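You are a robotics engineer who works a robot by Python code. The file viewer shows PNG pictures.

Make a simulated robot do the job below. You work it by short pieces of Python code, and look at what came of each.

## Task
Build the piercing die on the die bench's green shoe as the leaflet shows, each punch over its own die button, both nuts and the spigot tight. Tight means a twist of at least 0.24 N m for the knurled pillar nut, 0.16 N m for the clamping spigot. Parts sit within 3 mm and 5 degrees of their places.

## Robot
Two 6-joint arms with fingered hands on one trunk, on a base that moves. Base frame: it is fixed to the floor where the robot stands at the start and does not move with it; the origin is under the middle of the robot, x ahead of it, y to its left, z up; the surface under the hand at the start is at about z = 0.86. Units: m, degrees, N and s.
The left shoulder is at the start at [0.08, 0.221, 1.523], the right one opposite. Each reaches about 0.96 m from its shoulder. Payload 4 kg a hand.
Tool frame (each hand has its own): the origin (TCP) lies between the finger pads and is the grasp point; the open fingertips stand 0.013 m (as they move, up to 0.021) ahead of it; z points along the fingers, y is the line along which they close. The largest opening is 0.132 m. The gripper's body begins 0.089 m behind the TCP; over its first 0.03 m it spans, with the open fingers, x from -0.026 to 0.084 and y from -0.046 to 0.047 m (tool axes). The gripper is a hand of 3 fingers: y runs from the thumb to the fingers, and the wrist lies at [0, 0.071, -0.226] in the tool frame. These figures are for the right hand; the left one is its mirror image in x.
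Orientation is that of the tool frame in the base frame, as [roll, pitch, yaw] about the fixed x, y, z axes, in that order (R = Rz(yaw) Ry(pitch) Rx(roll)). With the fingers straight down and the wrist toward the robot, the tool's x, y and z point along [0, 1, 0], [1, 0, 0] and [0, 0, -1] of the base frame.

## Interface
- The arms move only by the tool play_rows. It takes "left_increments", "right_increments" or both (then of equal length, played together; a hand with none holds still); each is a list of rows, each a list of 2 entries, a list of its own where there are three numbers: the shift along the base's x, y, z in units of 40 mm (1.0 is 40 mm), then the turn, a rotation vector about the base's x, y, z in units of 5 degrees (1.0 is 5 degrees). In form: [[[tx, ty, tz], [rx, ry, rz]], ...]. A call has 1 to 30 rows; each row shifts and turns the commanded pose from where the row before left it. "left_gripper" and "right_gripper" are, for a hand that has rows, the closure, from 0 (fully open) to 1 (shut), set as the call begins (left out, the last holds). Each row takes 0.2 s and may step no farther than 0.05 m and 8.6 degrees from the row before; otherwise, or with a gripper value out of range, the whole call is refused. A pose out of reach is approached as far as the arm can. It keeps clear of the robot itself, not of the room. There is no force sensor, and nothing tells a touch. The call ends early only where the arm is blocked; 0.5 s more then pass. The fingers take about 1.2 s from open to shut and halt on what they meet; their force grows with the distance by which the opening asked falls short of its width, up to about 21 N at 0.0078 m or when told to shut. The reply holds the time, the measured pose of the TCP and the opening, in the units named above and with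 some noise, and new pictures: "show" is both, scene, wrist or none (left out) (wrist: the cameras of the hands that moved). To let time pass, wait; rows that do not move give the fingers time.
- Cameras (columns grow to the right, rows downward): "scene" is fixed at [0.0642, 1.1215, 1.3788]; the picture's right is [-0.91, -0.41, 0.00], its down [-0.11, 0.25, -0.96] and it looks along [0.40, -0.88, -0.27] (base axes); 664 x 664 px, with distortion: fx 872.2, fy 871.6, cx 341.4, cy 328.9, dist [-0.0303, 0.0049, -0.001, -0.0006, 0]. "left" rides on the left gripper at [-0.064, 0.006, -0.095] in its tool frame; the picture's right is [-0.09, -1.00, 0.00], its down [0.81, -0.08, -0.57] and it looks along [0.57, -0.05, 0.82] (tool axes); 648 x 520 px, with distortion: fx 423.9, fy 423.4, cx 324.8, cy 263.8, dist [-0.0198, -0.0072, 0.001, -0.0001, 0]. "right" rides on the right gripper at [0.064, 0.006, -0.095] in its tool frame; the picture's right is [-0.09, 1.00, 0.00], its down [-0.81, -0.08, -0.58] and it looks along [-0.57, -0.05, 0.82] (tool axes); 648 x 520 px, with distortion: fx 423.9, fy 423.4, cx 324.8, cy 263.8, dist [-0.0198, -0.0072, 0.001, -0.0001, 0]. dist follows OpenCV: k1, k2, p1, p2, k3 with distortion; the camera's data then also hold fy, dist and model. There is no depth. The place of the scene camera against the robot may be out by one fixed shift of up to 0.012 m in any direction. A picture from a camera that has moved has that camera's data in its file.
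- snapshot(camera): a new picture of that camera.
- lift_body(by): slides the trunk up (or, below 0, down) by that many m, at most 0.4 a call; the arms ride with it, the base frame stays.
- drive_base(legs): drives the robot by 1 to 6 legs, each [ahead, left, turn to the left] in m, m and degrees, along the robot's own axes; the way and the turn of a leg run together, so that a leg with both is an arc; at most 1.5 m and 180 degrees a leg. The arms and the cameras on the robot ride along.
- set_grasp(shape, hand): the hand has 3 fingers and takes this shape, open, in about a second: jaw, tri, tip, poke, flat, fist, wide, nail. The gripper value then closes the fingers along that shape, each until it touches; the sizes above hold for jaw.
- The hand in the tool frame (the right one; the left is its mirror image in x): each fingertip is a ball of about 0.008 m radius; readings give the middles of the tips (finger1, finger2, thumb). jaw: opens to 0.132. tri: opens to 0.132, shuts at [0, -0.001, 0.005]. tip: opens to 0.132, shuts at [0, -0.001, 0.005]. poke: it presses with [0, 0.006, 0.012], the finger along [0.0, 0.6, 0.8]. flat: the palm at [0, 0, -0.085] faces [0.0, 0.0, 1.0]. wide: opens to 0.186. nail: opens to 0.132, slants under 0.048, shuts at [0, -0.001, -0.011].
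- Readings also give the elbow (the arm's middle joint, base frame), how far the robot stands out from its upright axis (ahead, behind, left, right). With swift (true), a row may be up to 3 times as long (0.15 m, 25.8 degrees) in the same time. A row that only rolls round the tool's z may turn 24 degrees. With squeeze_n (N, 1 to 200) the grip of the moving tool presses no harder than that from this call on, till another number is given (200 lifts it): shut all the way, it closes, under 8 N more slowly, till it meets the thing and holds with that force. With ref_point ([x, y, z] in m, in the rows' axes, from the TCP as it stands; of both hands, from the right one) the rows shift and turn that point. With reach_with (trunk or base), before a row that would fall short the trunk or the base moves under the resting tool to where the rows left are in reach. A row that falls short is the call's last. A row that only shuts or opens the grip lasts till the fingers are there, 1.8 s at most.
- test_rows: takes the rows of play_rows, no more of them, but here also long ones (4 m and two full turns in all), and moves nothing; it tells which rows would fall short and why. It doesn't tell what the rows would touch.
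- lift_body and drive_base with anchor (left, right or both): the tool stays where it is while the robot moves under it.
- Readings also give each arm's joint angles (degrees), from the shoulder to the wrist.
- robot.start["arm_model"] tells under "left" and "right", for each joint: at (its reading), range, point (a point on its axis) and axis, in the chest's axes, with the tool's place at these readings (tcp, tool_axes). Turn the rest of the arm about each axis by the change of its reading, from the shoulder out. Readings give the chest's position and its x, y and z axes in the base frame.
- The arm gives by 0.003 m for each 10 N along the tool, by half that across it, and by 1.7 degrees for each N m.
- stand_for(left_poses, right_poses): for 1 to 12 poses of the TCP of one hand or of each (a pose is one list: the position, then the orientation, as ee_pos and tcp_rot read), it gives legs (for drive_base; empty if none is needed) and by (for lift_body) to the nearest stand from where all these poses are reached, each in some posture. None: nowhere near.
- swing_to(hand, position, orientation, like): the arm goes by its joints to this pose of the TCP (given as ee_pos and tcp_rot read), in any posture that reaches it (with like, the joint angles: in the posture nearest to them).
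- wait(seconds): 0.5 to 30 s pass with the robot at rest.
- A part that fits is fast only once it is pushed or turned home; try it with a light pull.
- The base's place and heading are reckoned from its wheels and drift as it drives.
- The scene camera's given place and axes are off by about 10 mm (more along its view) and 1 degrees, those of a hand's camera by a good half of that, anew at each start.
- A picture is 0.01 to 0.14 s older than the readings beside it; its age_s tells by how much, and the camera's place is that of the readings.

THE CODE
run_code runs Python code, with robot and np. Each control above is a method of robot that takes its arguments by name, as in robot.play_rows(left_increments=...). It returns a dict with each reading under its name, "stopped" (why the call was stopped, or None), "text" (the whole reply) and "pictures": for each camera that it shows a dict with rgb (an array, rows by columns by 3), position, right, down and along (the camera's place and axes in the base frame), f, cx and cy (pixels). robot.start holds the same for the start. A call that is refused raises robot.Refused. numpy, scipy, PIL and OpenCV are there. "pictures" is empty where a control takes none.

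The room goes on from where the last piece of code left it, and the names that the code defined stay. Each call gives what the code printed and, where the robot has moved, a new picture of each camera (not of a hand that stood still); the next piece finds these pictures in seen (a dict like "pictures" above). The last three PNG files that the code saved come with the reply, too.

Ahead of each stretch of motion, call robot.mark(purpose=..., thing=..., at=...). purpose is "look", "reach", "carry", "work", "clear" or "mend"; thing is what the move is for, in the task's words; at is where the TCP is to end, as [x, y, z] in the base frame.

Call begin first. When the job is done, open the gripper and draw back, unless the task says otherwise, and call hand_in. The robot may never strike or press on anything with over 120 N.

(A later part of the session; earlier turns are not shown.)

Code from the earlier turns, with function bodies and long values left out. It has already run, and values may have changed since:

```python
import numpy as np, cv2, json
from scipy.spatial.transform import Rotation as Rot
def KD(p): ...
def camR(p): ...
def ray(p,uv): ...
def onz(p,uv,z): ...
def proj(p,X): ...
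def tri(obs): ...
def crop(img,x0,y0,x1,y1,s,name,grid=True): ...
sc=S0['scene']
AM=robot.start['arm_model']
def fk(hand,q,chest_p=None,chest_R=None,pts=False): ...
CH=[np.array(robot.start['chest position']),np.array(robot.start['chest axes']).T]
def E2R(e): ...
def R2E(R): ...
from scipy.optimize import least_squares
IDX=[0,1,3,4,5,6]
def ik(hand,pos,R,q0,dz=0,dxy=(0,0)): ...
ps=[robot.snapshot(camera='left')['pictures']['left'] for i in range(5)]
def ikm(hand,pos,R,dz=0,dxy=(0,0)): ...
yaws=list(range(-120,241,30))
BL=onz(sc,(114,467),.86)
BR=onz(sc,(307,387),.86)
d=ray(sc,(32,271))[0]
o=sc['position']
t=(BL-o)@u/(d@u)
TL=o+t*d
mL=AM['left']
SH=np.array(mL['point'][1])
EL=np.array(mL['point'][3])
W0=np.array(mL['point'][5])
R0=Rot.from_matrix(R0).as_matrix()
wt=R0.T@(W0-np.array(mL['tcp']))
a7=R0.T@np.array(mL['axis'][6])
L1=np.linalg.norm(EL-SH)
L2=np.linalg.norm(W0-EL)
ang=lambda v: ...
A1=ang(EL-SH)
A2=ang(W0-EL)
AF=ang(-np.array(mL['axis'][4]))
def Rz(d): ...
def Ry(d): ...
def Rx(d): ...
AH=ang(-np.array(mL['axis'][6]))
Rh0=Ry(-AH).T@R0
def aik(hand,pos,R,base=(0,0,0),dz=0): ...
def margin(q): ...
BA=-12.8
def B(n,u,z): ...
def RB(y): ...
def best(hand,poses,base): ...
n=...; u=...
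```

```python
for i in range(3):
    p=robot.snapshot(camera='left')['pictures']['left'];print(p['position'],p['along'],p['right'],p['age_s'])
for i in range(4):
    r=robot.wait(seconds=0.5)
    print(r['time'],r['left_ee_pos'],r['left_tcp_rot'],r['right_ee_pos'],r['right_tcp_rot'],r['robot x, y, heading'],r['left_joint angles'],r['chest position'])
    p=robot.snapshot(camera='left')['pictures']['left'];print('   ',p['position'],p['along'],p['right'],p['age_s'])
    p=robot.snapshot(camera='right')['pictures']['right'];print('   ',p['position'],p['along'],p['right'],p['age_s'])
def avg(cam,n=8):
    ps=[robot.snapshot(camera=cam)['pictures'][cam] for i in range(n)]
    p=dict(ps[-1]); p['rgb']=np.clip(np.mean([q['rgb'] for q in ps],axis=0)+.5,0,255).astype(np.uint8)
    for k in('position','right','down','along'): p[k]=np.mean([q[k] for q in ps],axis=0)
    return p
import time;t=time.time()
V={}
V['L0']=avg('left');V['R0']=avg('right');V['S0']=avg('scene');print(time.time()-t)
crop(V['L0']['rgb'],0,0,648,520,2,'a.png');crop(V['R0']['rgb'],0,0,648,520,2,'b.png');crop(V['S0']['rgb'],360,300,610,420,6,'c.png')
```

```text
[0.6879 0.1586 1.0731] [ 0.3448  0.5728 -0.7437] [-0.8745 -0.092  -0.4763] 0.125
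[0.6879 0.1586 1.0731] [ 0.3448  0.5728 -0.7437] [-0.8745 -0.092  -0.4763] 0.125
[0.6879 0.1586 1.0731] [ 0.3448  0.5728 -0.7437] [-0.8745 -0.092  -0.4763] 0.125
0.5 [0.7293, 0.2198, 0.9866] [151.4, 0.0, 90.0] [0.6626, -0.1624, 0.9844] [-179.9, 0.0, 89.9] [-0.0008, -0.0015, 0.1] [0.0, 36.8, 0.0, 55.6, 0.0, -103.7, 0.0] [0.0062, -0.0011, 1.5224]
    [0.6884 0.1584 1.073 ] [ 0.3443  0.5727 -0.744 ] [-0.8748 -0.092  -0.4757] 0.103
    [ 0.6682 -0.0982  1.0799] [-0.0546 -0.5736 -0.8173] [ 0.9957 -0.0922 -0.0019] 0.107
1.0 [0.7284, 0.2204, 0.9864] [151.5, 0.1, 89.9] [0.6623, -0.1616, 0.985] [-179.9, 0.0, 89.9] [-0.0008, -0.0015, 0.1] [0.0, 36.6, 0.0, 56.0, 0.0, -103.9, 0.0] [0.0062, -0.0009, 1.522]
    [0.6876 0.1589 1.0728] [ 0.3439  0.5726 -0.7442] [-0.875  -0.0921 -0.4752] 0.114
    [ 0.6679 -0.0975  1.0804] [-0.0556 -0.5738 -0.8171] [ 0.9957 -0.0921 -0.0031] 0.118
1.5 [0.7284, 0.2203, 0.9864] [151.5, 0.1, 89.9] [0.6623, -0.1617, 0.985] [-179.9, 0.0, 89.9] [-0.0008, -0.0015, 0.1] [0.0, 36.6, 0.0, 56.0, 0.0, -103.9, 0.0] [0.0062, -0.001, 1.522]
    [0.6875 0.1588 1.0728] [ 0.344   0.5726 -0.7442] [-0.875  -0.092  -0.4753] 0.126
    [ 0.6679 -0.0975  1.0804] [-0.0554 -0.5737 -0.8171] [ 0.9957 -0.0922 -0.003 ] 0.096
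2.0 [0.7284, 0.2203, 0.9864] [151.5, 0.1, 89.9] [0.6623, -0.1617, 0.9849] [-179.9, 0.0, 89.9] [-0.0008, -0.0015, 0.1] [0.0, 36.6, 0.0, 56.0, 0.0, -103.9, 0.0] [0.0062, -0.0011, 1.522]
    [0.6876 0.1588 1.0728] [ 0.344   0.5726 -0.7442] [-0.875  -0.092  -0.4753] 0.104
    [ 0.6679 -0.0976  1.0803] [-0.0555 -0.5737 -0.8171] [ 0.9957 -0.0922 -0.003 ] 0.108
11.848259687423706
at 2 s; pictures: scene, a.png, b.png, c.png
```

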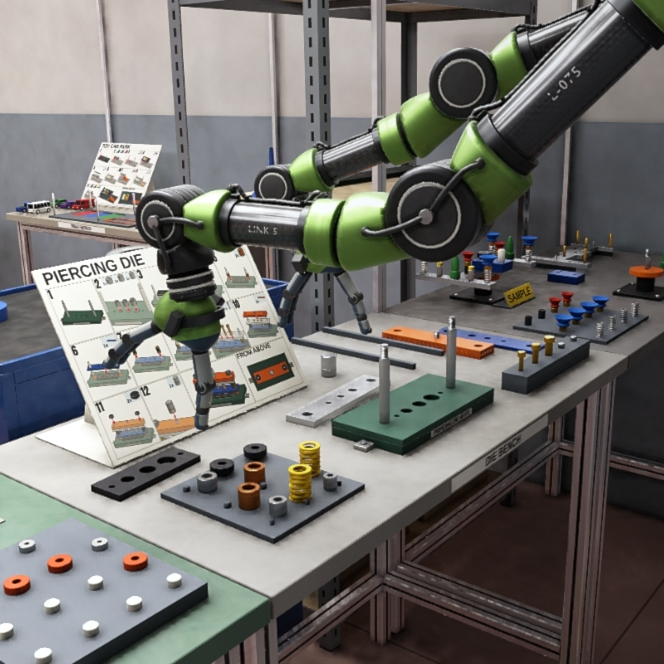

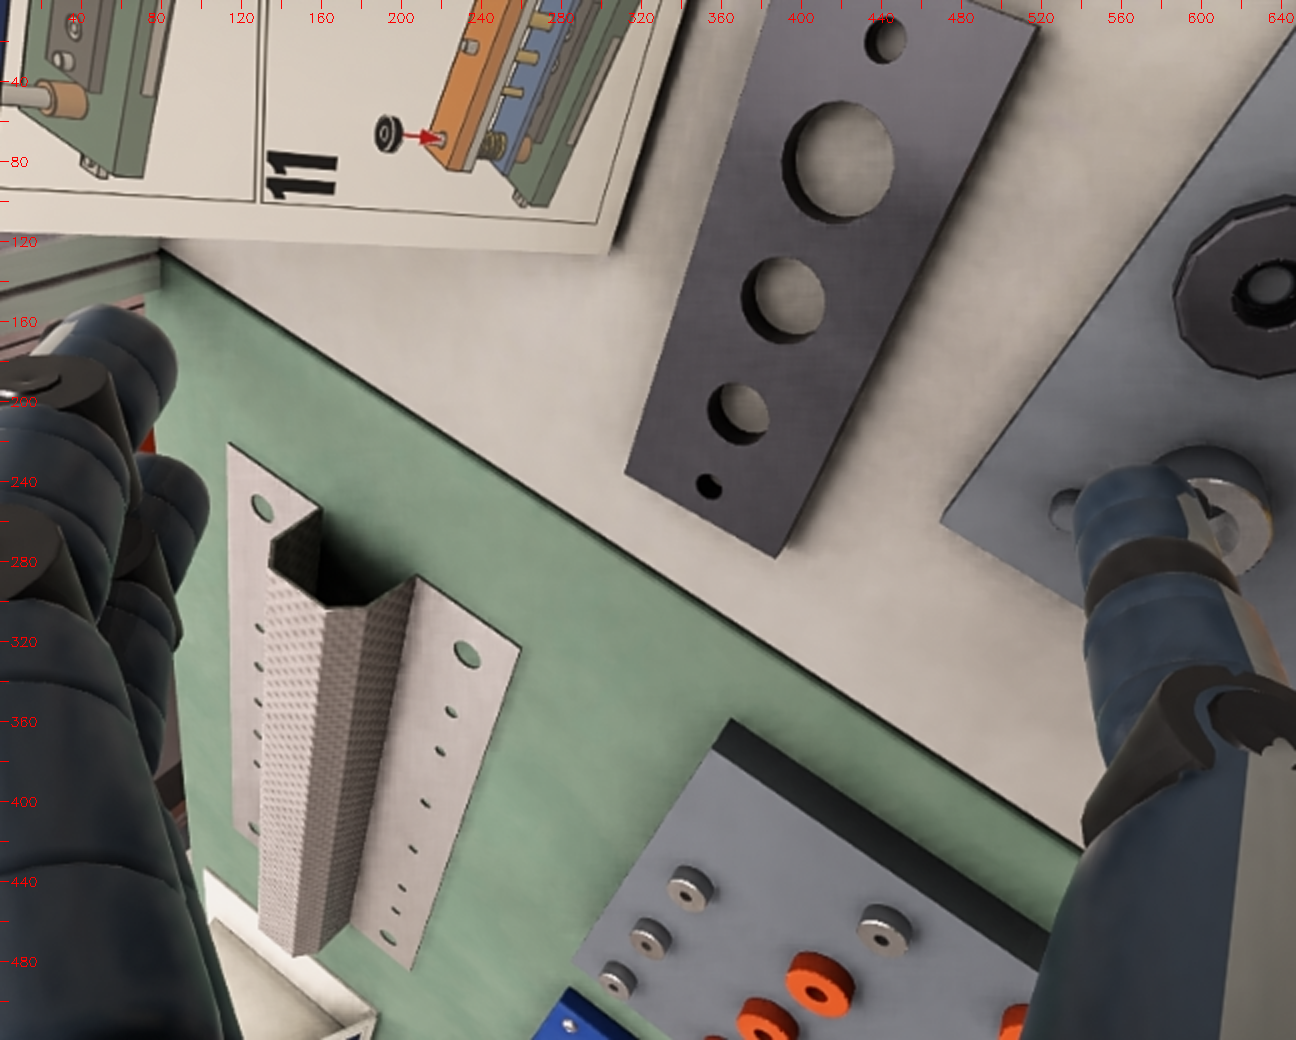

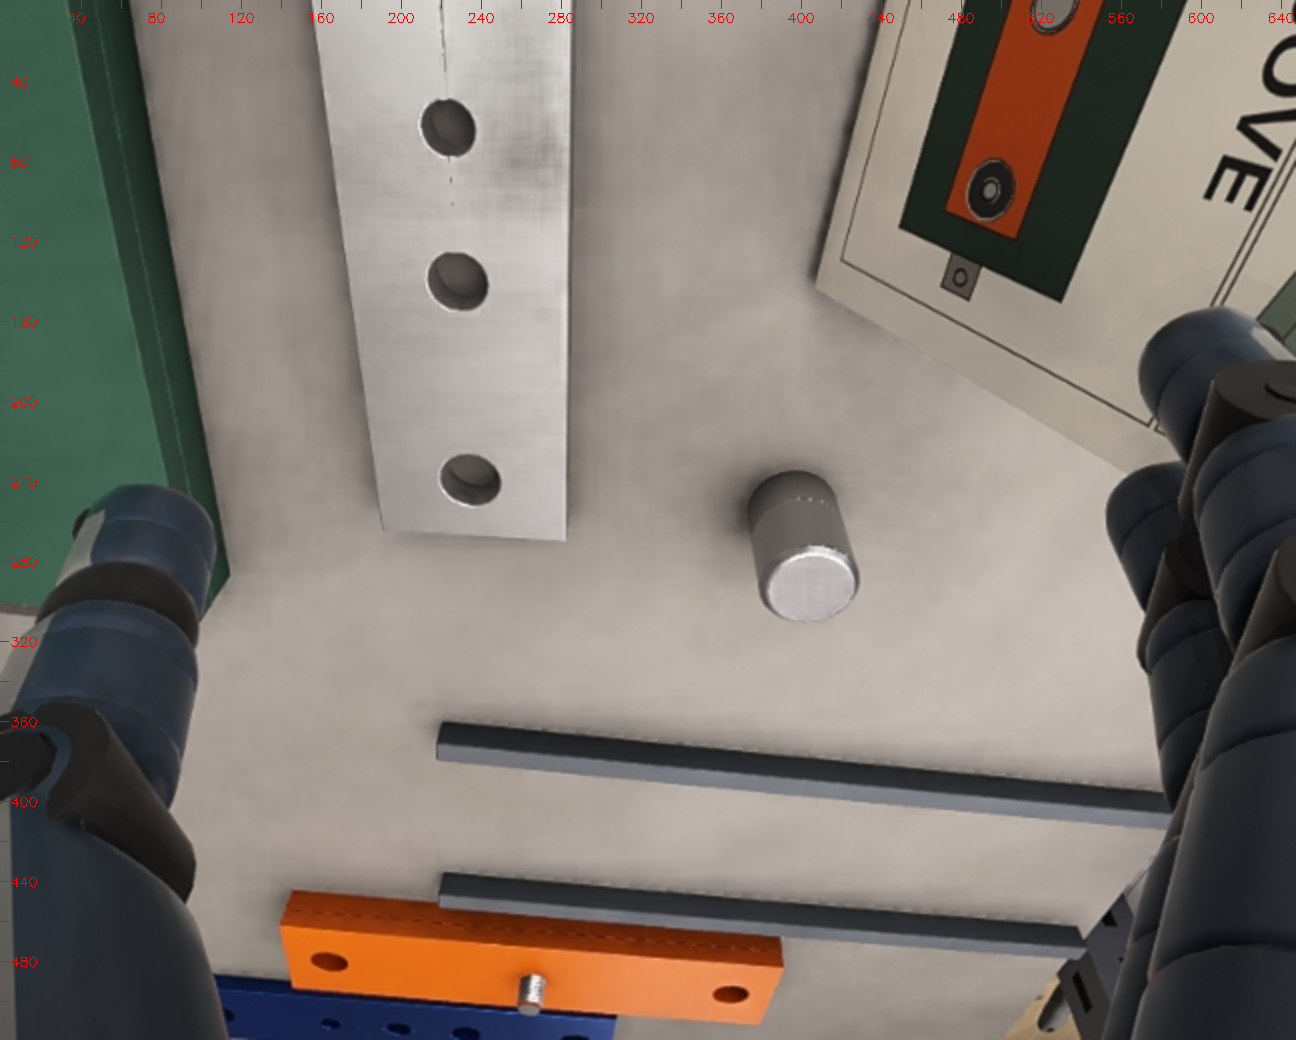

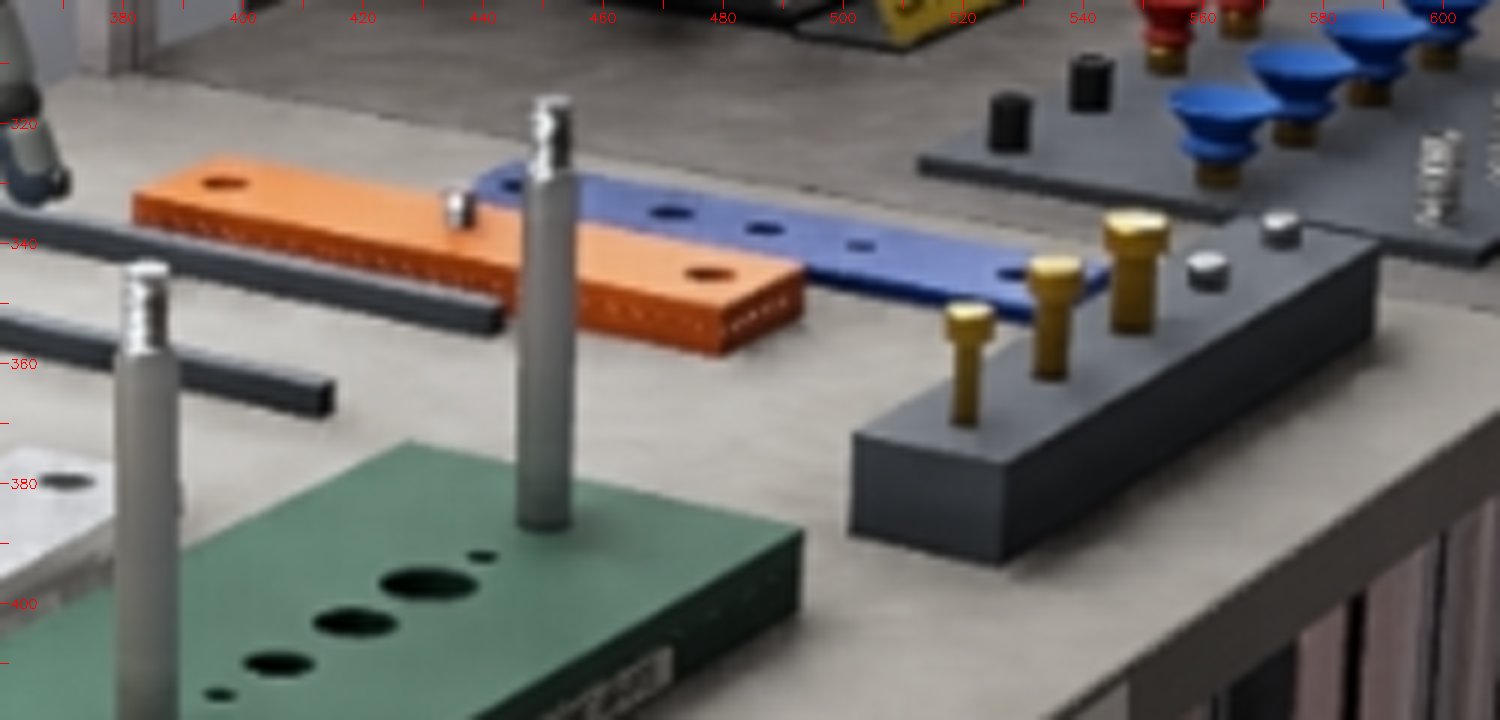

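```python
from scipy.spatial.transform import Slerp
ST={'r':r}
def pose(h,r=None):
    r=r or ST['r']; return np.array(r[h+'_ee_pos']),E2R(r[h+'_tcp_rot'])
def toB(p): return (Rz(-BA)@np.array(p).T).T
def byaw(R): return (np.degrees(np.arctan2(R[1,0],R[0,0]))-BA)%360
def dense(wps,v,w,rad):
    # wps: list of (pos,R) -> dense samples with rounded corners
    P=[wps[0][0]];Q=[wps[0][1]];T=[0]
    for (p0,R0_),(p1,R1_) in zip(wps[:-1],wps[1:]):
        rv=Rot.from_matrix(R1_@R0_.T).as_rotvec(); c=max(np.linalg.norm(p1-p0)/v,np.degrees(np.linalg.norm(rv))/w,1e-3)
        n=max(2,int(c*20))
        for s in np.arange(1,n+1)/n:
            P.append(p0+(p1-p0)*s);Q.append(Rot.from_rotvec(rv*s).as_matrix()@R0_);T.append(T[-1]+c/n)
    P=np.array(P);Q=np.array(Q);T=np.array(T)
    if len(wps)>2 and rad>0:
        P2=P.copy();Q2=Q.copy()
        for i in range(len(T)):
            hw=min(rad,T[i],T[-1]-T[i])
            if hw<=0: continue
            ts=np.linspace(T[i]-hw,T[i]+hw,15)
            P2[i]=[np.interp(ts,T,P[:,k]).mean() for k in range(3)]
            M=np.array([[np.interp(ts,T,Q[:,a,b]).mean() for b in range(3)] for a in range(3)]);U,_,Vt=np.linalg.svd(M);Q2[i]=U@Vt
        P,Q=P2,Q2
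    return T,P,Q
def sample(D,n):
    T,P,Q=D
    if n==1: s=np.array([0,1.])
    else:
        k=np.arange(n)+.5; vel=np.minimum(1,np.minimum(k+.5,n-k+.25)/2.2); s=np.r_[0,np.cumsum(vel)];s/=s[-1]
    ts=np.clip(s*T[-1],0,T[-1]); RR=Slerp(T,Rot.from_matrix(Q))(ts).as_matrix()
    return [(np.array([np.interp(t,T,P[:,k]) for k in range(3)]),RR[i]) for i,t in enumerate(ts)]
def torows(S):
    return [[list(map(float,(b[0]-a[0])/.04)),list(map(float,np.degrees(Rot.from_matrix(b[1]@a[1].T).as_rotvec())/5))] for a,b in zip(S[:-1],S[1:])]
def plan(paths,v=.04,w=8,rad=1.5,nmin=1):
    Ds={h:dense([pose(h)]+[(np.array(p,float),R) for p,R in wp],v,w,rad) for h,wp in paths.items()}
    c=max(D[0][-1] for D in Ds.values()); n=max(nmin,1 if c<.35 else int(np.ceil(c+1.3)))
    return {h:sample(D,n) for h,D in Ds.items()}
def basepose():
    return ST['r']['robot x, y, heading'],ST['r']['chest position'][2]-1.5224
def check(PL,verbose=False):
    b,dz=basepose()
    for h,S in PL.items():
        qs=[aik(h,p,R,b,dz) for p,R in S]; ms=[round(margin(q)) for q in qs]
        print(h,len(S)-1,'margins',ms,'end',None if qs[-1] is None else np.round(qs[-1]))
def test(PL):
    print(robot.test_rows(**{h+'_increments':torows(S)[:30] for h,S in PL.items()})['text'])
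def report(hs=('left','right')):
    r=ST['r']
    for h in hs:
        p,R=pose(h);print(h,'B',toB(p),'byaw %.2f'%byaw(R),'z',Rz(-BA)@R[:,2],'w',r[h+'_grip_width'],r[h+'_joint angles'])
    print('t',r['time'],'stopped',r['stopped'],'base',r['robot x, y, heading'],'chest z',r['chest position'][2])
def play(PL,grip={},quiet=False,**kw):
    rows={h:torows(S) for h,S in PL.items()}; n=len(next(iter(rows.values())))
    k=int(np.ceil(n/30)); ed=np.round(np.linspace(0,n,k+1)).astype(int)
    for a,b in zip(ed[:-1],ed[1:]):
        args={h+'_increments':rw[a:b] for h,rw in rows.items()}
        args.update({h+'_gripper':float(g) for h,g in grip.items()}); args.update(kw)
        r=robot.play_rows(**args); ST['r']=r
        if r['stopped']: print('STOPPED',r['stopped']);break
    if not quiet:
        report(list(PL))
        for h,S in PL.items():
            p,R=pose(h);print('  err mm',toB(p-S[-1][0])*1000,'deg',np.degrees(Rot.from_matrix(R@S[-1][1].T).as_rotvec()))
    return r
def RBt(y,tn=0,tu=0):  # bench yaw, tool z leaning toward +n by tn, toward +u by tu
    return Rz(BA)@Ry(-tn)@Rx(tu)@E2R([180,0,y])
report()
PL=plan({'left':[(B(.60,.33,1.04),RBt(55,25)),(B(.56,.21,1.096),RBt(0,28))],
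         'right':[(B(.65,-.07,1.03),RBt(140,8)),(B(.57,-.20,1.06),RBt(195,3)),(B(.44,-.25,1.04),RBt(245))]})
check(PL);test(PL)
```

```text
left B [0.6615 0.3762 0.9864] byaw 102.70 z [ 0.4658  0.1034 -0.8788] w 0.1322 [0.0, 36.6, 0.0, 56.0, 0.0, -103.9, 0.0]
right B [ 0.6817 -0.011   0.9849] byaw 102.70 z [-0.0017 -0.0004 -1.    ] w 0.1317 [-5.2, 61.0, 0.0, 7.8, 3.5, -108.5, 5.1]
t 2.0 stopped None base [-0.0008, -0.0015, 0.1] chest z 1.522
left 20 margins [12, 11, 9, 7, 5, 4, 3, 2, 2, 2, 3, 4, 5, 6, 8, 9, 11, 13, 15, 16, 17] end [-25.  12.   0. 107. -45. -98. -83.]
right 20 margins [-99, -2, -9, -12, -14, -14, -13, -11, -9, -5, -2, 3, 7, 11, 16, 20, 24, 20, 17, 14, 10] end [  18.  -18.    0.  133.  -13.  -77. -162.]
right hand would fall short: row 1, 2, 3, 4, 5, 6, 7, 8, 9, 10, 11, 12, 13, 14, 15, 16, 17, 18, 19, 20 (row 1: joint 3 at its end (1 is at the shoulder); short by 0.005 m and 2.0 degrees; another posture of the arm reaches the last pose; with reach_with the robot looks for a place from which the rows are in reach)
left fingertips at the last pose, as now bent (base frame): [[0.566, 0.011, 1.088], [0.587, 0.006, 1.099], [0.609, 0.154, 1.094]]
right fingertips at the last pose, as now bent (base frame): [[0.304, -0.306, 1.038], [0.318, -0.287, 1.038], [0.429, -0.388, 1.039]]
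at 2 s; pictures: scene
```

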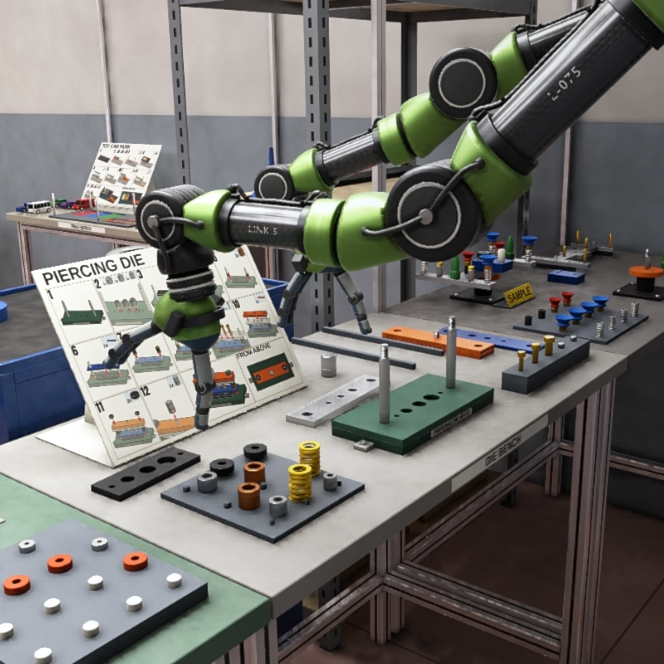

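```python
PL=plan({'left':[(B(.60,.33,1.04),RBt(55,28)),(B(.56,.21,1.096),RBt(0,28))],
         'right':[(B(.675,-.05,1.01),RBt(125,15)),(B(.64,-.14,1.04),RBt(165,16)),(B(.57,-.22,1.05),RBt(205,6)),(B(.47,-.26,1.03),RBt(240))]})
check(PL);test(PL)
```

```text
left 20 margins [12, 11, 9, 7, 6, 5, 4, 4, 4, 4, 5, 5, 6, 7, 9, 10, 12, 13, 15, 16, 17] end [-25.  12.   0. 107. -45. -98. -83.]
right 20 margins [-99, -2, -7, -9, -9, -9, -7, -5, -2, 1, 5, 8, 12, 15, 19, 23, 26, 26, 23, 18, 15] end [  18.  -13.    0.  127.  -16.  -78. -157.]
right hand would fall short: row 1, 2, 3, 4, 5, 6, 7, 8, 9, 10, 11, 12, 13, 14, 15, 16, 17, 18, 19, 20 (row 1: joint 3 at its end (1 is at the shoulder); short by 0.005 m and 2.0 degrees; another posture of the arm reaches the last pose; with reach_with the robot looks for a place from which the rows are in reach)
left fingertips at the last pose, as now bent (base frame): [[0.567, 0.011, 1.088], [0.587, 0.006, 1.099], [0.61, 0.154, 1.094]]
right fingertips at the last pose, as now bent (base frame): [[0.334, -0.317, 1.028], [0.35, -0.299, 1.028], [0.451, -0.409, 1.029]]
at 2 s; pictures: scene
```

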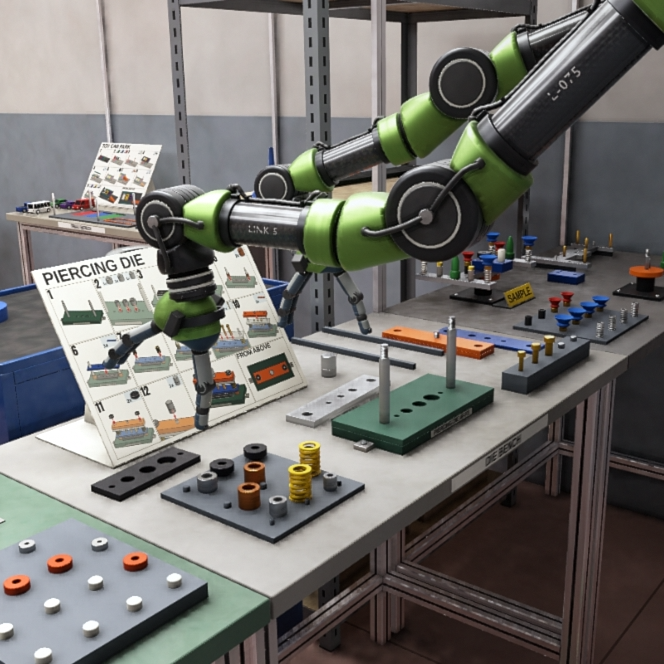

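```python
def afk(hand,q,base=(0,0,0),dz=0):
    b=q[3]-mL['at'][3]+(A2-A1); a1=q[1]-mL['at'][1]+A1; af=a1+b+(AF-A2)
    W=SH+Rz(q[0])@(L1*Ry(-a1)[:,0]+L2*Ry(-a1-b)[:,0])
    R=Rz(q[0])@Ry(-af)@Rot.from_euler('XYX',[-q[4],-q[5],-q[6]],degrees=True).as_matrix()@Rh0
    p=W-R@wt
    if hand=='right':
        M=np.diag([1,-1,1.]);p=M@p;R=M@R@np.diag([-1,1,1.])
    Rb=Rz(base[2]); return Rb@(p+np.array([0.008,0,1.5224+dz]))+[base[0],base[1],0],Rb@R
print(afk('right',ST['r']['right_joint angles'])[0],pose('right')[0],afk('left',ST['r']['left_joint angles'])[0],pose('left')[0])
q0=np.array(ST['r']['right_joint angles']);q1=aik('right',B(.47,-.26,1.03),RBt(240))
p0,Rr0=pose('right');e0=p0-afk('right',q0)[0]
wp=[]
for s in np.linspace(0,1,9)[1:]:
    q=q0+(q1-q0)*s; q[1]+=6*np.sin(np.pi*s)
    p,R=afk('right',q);p=p+e0*(1-s);wp.append((p,R))
    tips=[toB(p+R@np.array(t)) for t in([0,.074,.005],[0,-.075,.005])]
    print(toB(p),round(byaw(R)),Rz(-BA)@R[:,2],tips)
PL=plan({'left':[(B(.60,.33,1.04),RBt(55,28)),(B(.56,.21,1.096),RBt(0,28))],'right':wp},rad=.7)
check(PL);test(PL)
```

```text
[ 0.6627 -0.1614  0.9917] [ 0.6623 -0.1617  0.9849] [0.7278 0.2206 0.9927] [0.7284 0.2203 0.9864]
[ 0.7275 -0.007   0.9813] 118 [ 0.1401  0.2299 -0.9631] [array([0.7926, 0.0262, 0.9935]), array([ 0.6628, -0.0384,  0.9592])]
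[ 0.7515 -0.0152  0.9884] 137 [ 0.2084  0.4064 -0.8896] [array([0.8016, 0.0319, 1.0161]), array([ 0.7027, -0.0589,  0.9514])]
[ 0.7502 -0.0359  0.9963] 155 [ 0.2103  0.5183 -0.8289] [array([0.7791, 0.0214, 1.0335]), array([ 0.7231, -0.0888,  0.9503])]
[ 0.7246 -0.068   0.9991] 172 [ 0.1658  0.5589 -0.8125] [array([ 0.7294, -0.0047,  1.0375]), array([ 0.7214, -0.1265,  0.9521])]
[ 0.6782 -0.1092  0.997 ] 190 [ 0.103   0.5243 -0.8453] [array([ 0.6596, -0.0448,  1.0287]), array([ 0.698 , -0.1692,  0.9563])]
[ 0.6162 -0.1571  0.9955] 208 [ 0.0459  0.4142 -0.909 ] [array([ 0.5778, -0.0969,  1.0155]), array([ 0.6557, -0.2139,  0.9661])]
[ 0.5447 -0.2085  1.0035] 226 [ 0.0096  0.2346 -0.972 ] [array([ 0.491 , -0.1577,  1.01  ]), array([ 0.5992, -0.2575,  0.987 ])]
[ 0.47 -0.26  1.03] 240 [ 0.  0. -1.] [array([ 0.4059, -0.223 ,  1.025 ]), array([ 0.535 , -0.2975,  1.025 ])]
left 21 margins [12, 11, 9, 8, 6, 5, 5, 4, 4, 4, 4, 5, 6, 7, 8, 9, 10, 12, 13, 15, 16, 17] end [-25.  12.   0. 107. -45. -98. -83.]
right 21 margins [-99, -99, -99, 11, 12, 13, 15, 16, 18, 19, 21, 23, 24, 26, 27, 29, 30, 32, 33, 25, 18, 15] end [  18.  -13.    0.  127.  -16.  -78. -157.]
every row is in reach
left fingertips at the last pose, as now bent (base frame): [[0.567, 0.011, 1.088], [0.588, 0.007, 1.099], [0.61, 0.154, 1.094]]
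right fingertips at the last pose, as now bent (base frame): [[0.334, -0.317, 1.028], [0.35, -0.299, 1.028], [0.451, -0.409, 1.029]]
at 2 s; pictures: scene
```

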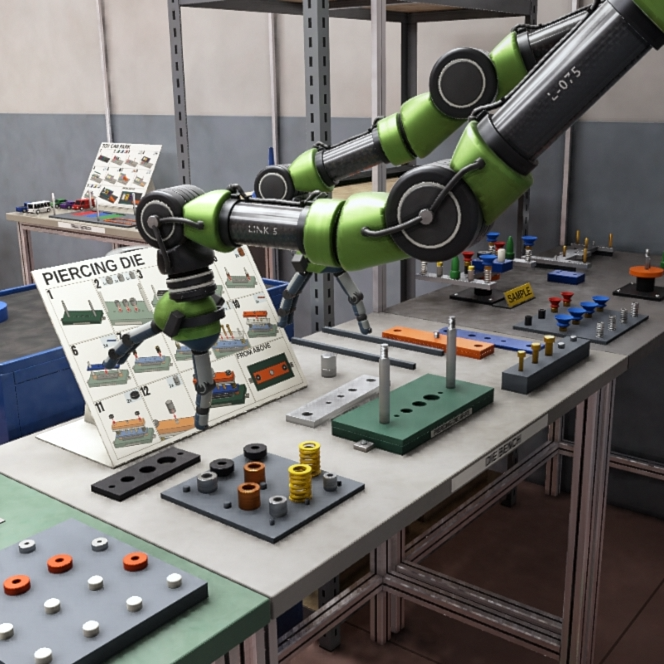

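```python
_aik,_afk=aik,afk
def aik(hand,pos,R,base=(0,0,0),dz=0): return _aik(hand,pos,R,base,dz-.0065)
def afk(hand,q,base=(0,0,0),dz=0): return _afk(hand,q,base,dz-.0065)
PIL_=[np.array([.497,.1]),np.array([.497,-.098])]
def clearance(Xb):
    # signed distances of bench-frame points to the leaflet, pillars, and table clutter level
    out=[]
    dl=-( (Xb[:,0]-.738)*.86-(Xb[:,2]-.86)*.51); du=np.maximum(-.01-Xb[:,1],Xb[:,1]-.415)
    out.append(np.maximum(dl,du))
    for c in PIL_: out.append(np.maximum(np.linalg.norm(Xb[:,:2]-c,axis=1)-.015,Xb[:,2]-1.0))
    return np.array(out).min(0)
def optpath(hand,pg,Rg,N=8,zmin=.95,clr=.04,pts=None,qg=None,wt_=.05,mar=4,start=None):
    b,dz=basepose(); p0,Rr0=start or pose(hand)
    q0=np.array(ST['r'][hand+'_joint angles']) if start is None else aik(hand,p0,Rr0,b,dz)
    q1=aik(hand,pg,Rg,b,dz) if qg is None else qg
    e0=p0-afk(hand,q0,b,dz)[0]
    if pts is None: pts=[[.012,.078,.008],[-.012,.078,.008],[0,-.078,.008],[0,0,0]]
    pts=np.array(pts); rg=np.array(mL['range'])[IDX]; ss=np.linspace(0,1,N+2)
    def build(x):
        Q=[q0]
        for xi in x.reshape(N,6): q=np.zeros(7);q[IDX]=xi;Q.append(q)
        Q.append(q1); F=[afk(hand,q,b,dz) for q in Q]
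        return np.array(Q),[(p+e0*(1-s),R) for (p,R),s in zip(F,ss)]
    def f(x):
        Q,F=build(x);P=np.array([a for a,_ in F]);Rm=np.array([a for _,a in F])
        res=[np.diff(P,axis=0).ravel()*10,np.diff(P,2,axis=0).ravel()*10,np.diff(Rm,axis=0).ravel()*.7,np.diff(Q,axis=0).ravel()*.01,Rm[:,:2,2].ravel()*wt_*10]
        X=toB(np.concatenate([p+pts@R.T for p,R in F[1:-1]]))
        res+=[np.minimum(clearance(X)-clr,0)*100,np.minimum(X[:,2]-zmin,0)*100]
        return np.concatenate(res)
    lo=np.tile(rg[:,0]+mar,N);hi=np.tile(rg[:,1]-mar,N)
    x0=np.clip(np.array([(q0+(q1-q0)*s)[IDX] for s in ss[1:-1]]).ravel(),lo+.01,hi-.01)
    s=least_squares(f,x0,bounds=(lo,hi),x_scale=20,max_nfev=60)
    Q,F=build(s.x)
    for q,(p,R) in zip(Q,F):
        X=toB(p+pts@R.T);print(toB(p),round(byaw(R)),Rz(-BA)@R[:,2],'clr %.3f zmin %.3f'%(clearance(X).min(),X[:,2].min()),np.round(q))
    return F[1:-1]+[(pg,Rg)]
wp=optpath('right',B(.47,-.26,1.03),RBt(240),clr=.05)
PL=plan({'left':[(B(.60,.33,1.04),RBt(55,28)),(B(.56,.21,1.096),RBt(0,28))],'right':wp},rad=.7)
check(PL);test(PL)
```

```text
[ 0.6817 -0.011   0.9849] 103 [ 0.0063  0.0017 -1.    ] clr 0.041 zmin 0.976 [  -5.   61.    0.    8.    4. -108.    5.]
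[ 0.6741 -0.0419  0.9765] 128 [-0.0791  0.0452 -0.9958] clr 0.050 zmin 0.965 [  -4.   58.    0.   12.  -11. -111.  -23.]
[ 0.6706 -0.0739  0.967 ] 148 [-0.1565  0.0491 -0.9864] clr 0.063 zmin 0.954 [  -3.   52.    0.   22.  -23. -111.  -47.]
[ 0.6614 -0.1071  0.9636] 166 [-0.1774  0.0378 -0.9834] clr 0.088 zmin 0.953 [  -1.   40.    0.   44.  -33. -111.  -70.]
[ 0.6421 -0.141   0.9694] 177 [-0.1367  0.0295 -0.9902] clr 0.121 zmin 0.960 [   0.   29.    0.   65.  -37. -109.  -85.]
[ 0.6174 -0.1744  0.9794] 189 [-0.0967  0.0278 -0.9949] clr 0.081 zmin 0.968 [   3.   20.    0.   81.  -39. -104.  -99.]
[ 0.5883 -0.2056  0.9913] 201 [-0.0647  0.0262 -0.9976] clr 0.050 zmin 0.980 [   6.   12.    0.   95.  -37.  -97. -113.]
[ 0.5525 -0.2305  1.0039] 215 [-0.0436  0.0178 -0.9989] clr 0.050 zmin 0.993 [  10.    3.    0.  108.  -32.  -90. -128.]
[ 0.5121 -0.2468  1.0169] 228 [-0.0243  0.013  -0.9996] clr 0.079 zmin 1.007 [  14.   -5.    0.  119.  -25.  -84. -142.]
[ 0.47 -0.26  1.03] 240 [ 0.  0. -1.] clr 0.128 zmin 1.022 [  18.  -13.    0.  128.  -16.  -79. -157.]
left 19 margins [11, 10, 8, 6, 5, 4, 3, 3, 3, 3, 4, 5, 6, 8, 9, 11, 12, 14, 16, 16] end [-25.  12.   0. 107. -45. -99. -83.]
right 19 margins [-99, -99, -99, -99, -99, 3, 3, 2, 3, 4, 6, 9, 13, 17, 21, 25, 29, 26, 18, 15] end [  18.  -13.    0.  128.  -16.  -79. -157.]
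every row is in reach
left fingertips at the last pose, as now bent (base frame): [[0.567, 0.011, 1.088], [0.588, 0.006, 1.099], [0.61, 0.154, 1.094]]
right fingertips at the last pose, as now bent (base frame): [[0.334, -0.317, 1.028], [0.35, -0.299, 1.028], [0.451, -0.409, 1.029]]
at 2 s; pictures: scene
```

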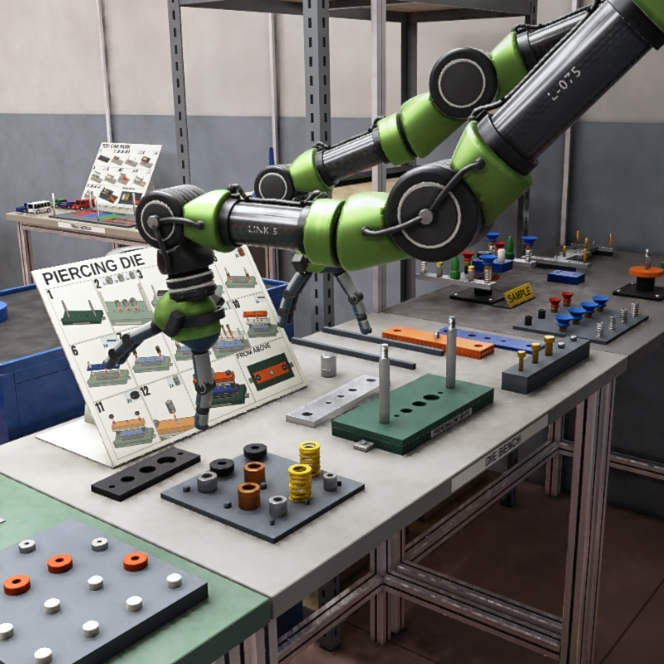

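```python
robot.mark(purpose='look',thing='leaflet',at=list(map(float,B(.56,.21,1.096))))
play(PL)
def view(cam,name,n=6):
    p=avg(cam,n)
    if cam!='scene':
        p['tcp']=pose(cam);p['tips']=np.array(ST['r'][cam+'_fingertips']);p['hand']=cam
    V[name]=p;return p
for k,h in(('L0','left'),('R0','right')):
    V[k]['tcp']=pose(h,r);V[k]['hand']=h;V[k]['tips']=np.array(r[h+'_fingertips'])
view('left','L1',10);view('right','R1');view('scene','S1')
im=V['L1']['rgb'][::-1,::-1]
crop(im,0,0,648,520,2.5,'a.png',False);crop(V['R1']['rgb'],0,0,648,520,2,'b.png')
```

```text
left B [0.5581 0.2097 1.0975] byaw 0.10 z [ 0.4741 -0.0062 -0.8805] w 0.1322 [-25.2, 11.7, 0.0, 107.6, -45.1, -98.1, -82.5]
right B [ 0.4653 -0.2634  1.0333] byaw 240.20 z [-0.0015  0.0009 -1.    ] w 0.1317 [19.0, -13.3, 0.0, 128.4, -15.2, -78.0, -158.3]
t 7.4 stopped None base [-0.0008, -0.0015, 0.1] chest z 1.5219
  err mm [-1.8804 -0.3392  1.5   ] deg [-0.4102 -0.2148 -0.0887]
  err mm [-4.6906 -3.356   3.3   ] deg [0.0678 0.0735 0.2   ]
at 7 s; pictures: scene, right, left, a.png, b.png
```

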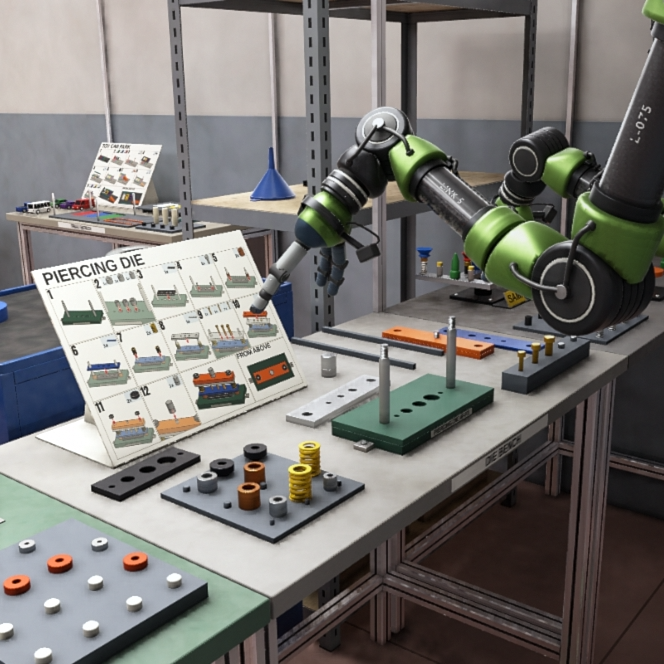

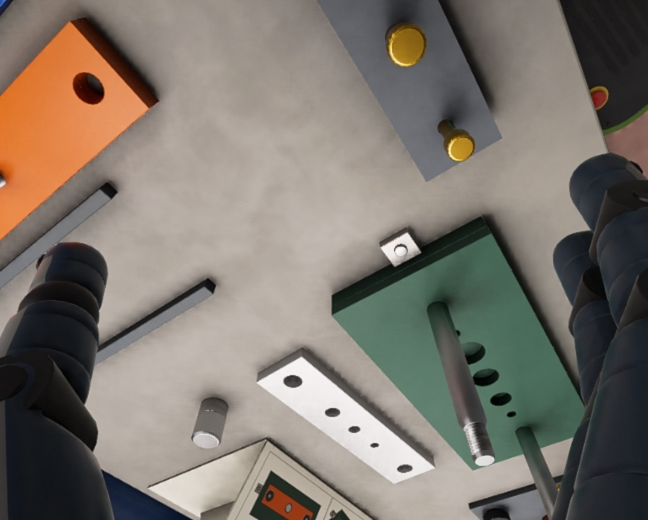

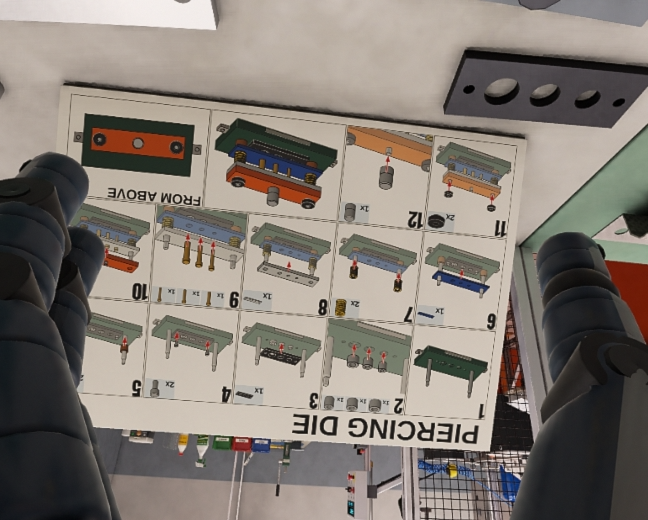

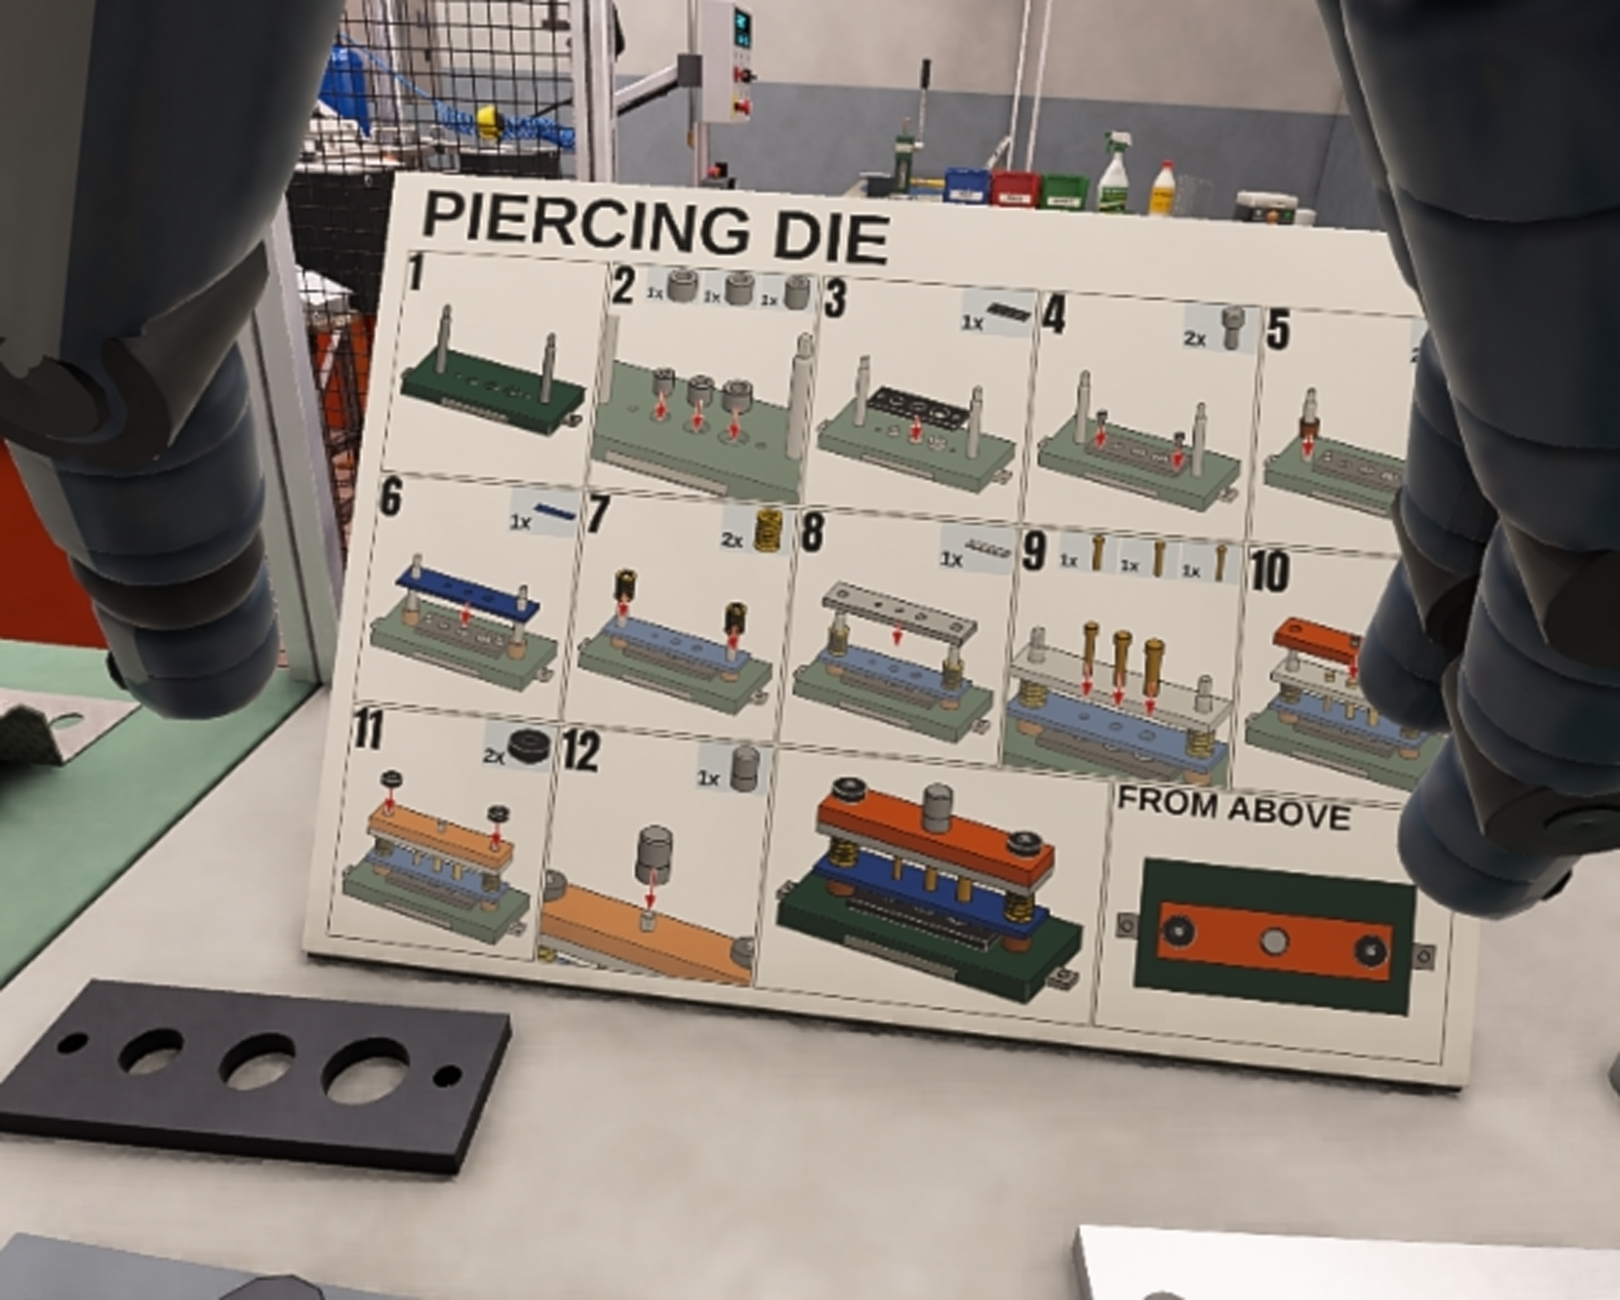

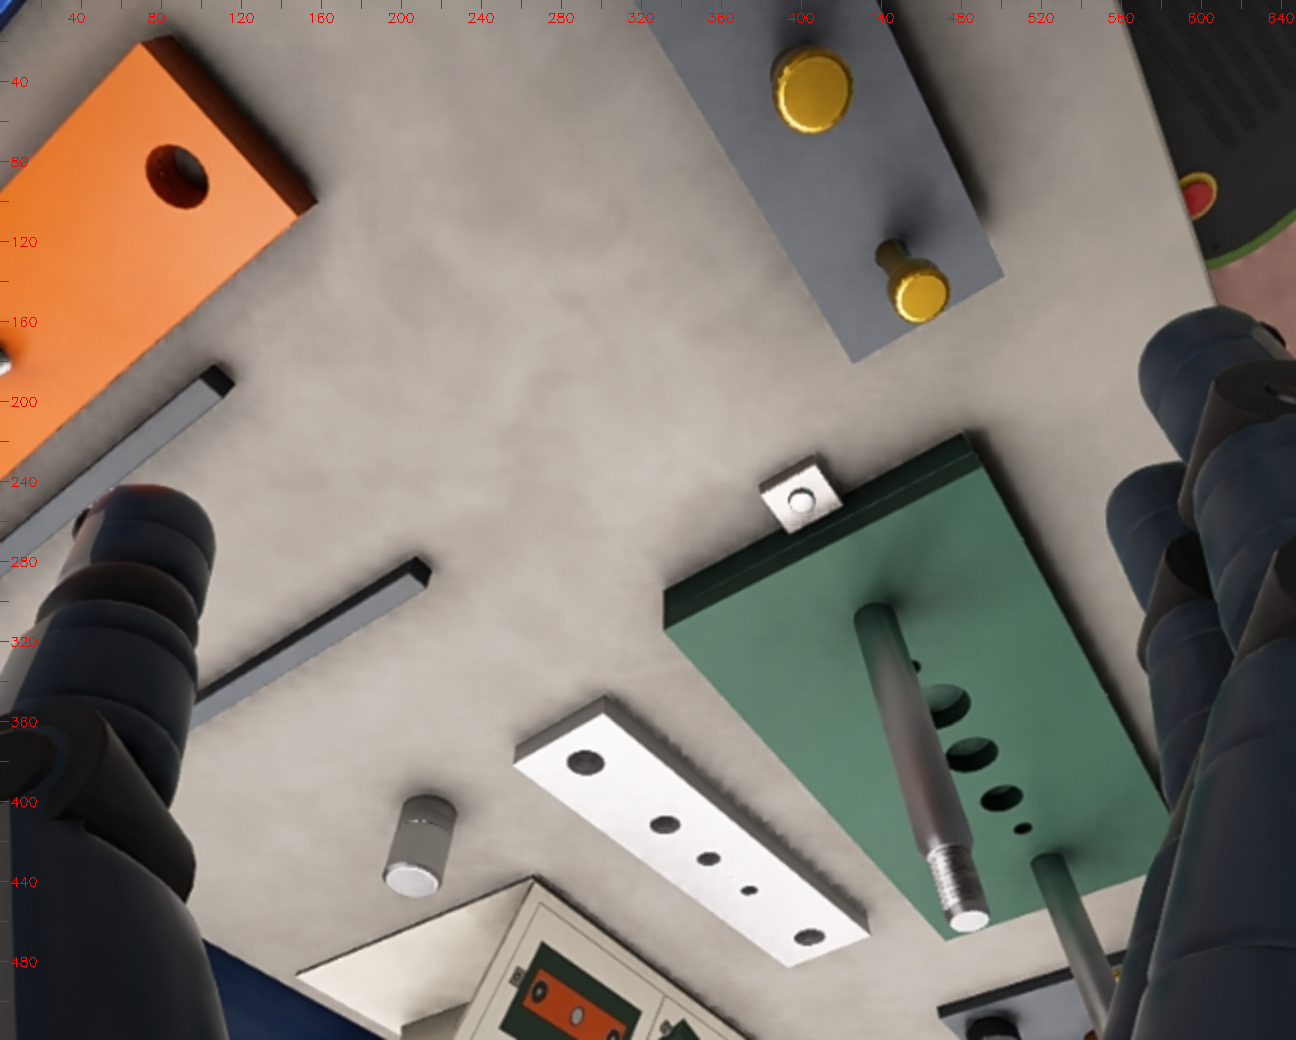

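```python
p=view('left','L1',20); im=p['rgb'][::-1,::-1]
crop(im,230,100,570,215,5,'a.png',False);crop(im,145,190,580,320,4,'b.png',False);crop(im,130,280,590,420,3.6,'c.png',False)
print(p['position'],seen['left']['position'],V['R1']['position'],seen['right']['position'])
print(ST['r']['text'])
```

```text
[0.4918 0.0987 1.15  ] [0.4918 0.0987 1.15  ] [ 0.3476 -0.4004  1.1281] [ 0.3476 -0.4004  1.1281]
time: 7.4
left_ee_pos: [0.5907, 0.0808, 1.0975]
left_tcp_rot: [179.6, -28.3, -12.7]
left_grip_width: 0.1322
left_shape: jaw
left_fingertips: [[-0.0117, 0.0732, 0.0052], [0.0119, 0.074, 0.0047], [-0.0006, -0.0758, 0.0038]]
left_joint angles: [-25.2, 11.7, 0.0, 107.6, -45.1, -98.1, -82.5]
left_elbow: [0.1811, 0.1748, 1.1625]
right_ee_pos: [0.3954, -0.3599, 1.0333]
right_tcp_rot: [179.9, 0.0, -132.6]
right_grip_width: 0.1317
right_shape: jaw
right_fingertips: [[0.0114, 0.0735, 0.0053], [-0.0118, 0.0739, 0.0047], [0.0004, -0.075, 0.0039]]
right_joint angles: [19.0, -13.3, 0.0, 128.4, -15.2, -78.0, -158.3]
right_elbow: [0.0331, -0.2044, 1.1476]
left joints allow a turn about the tool's z of: [80.0, -20.0]
right joints allow a turn about the tool's z of: [60.0, -10.0]
trunk travel left (down, up): [-0.775, 0.065]
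robot x, y, heading: [-0.0008, -0.0015, 0.1]
stands out: [0.622, 0.29, 0.315, 0.427]
chest position: [0.0027, -0.0003, 1.5219]
chest axes: [[1.0, 0.0, -0.0016], [0.0, 1.0, 0.0005], [0.0016, -0.0005, 1.0]]
at 7 s; pictures: a.png, b.png, c.png
```

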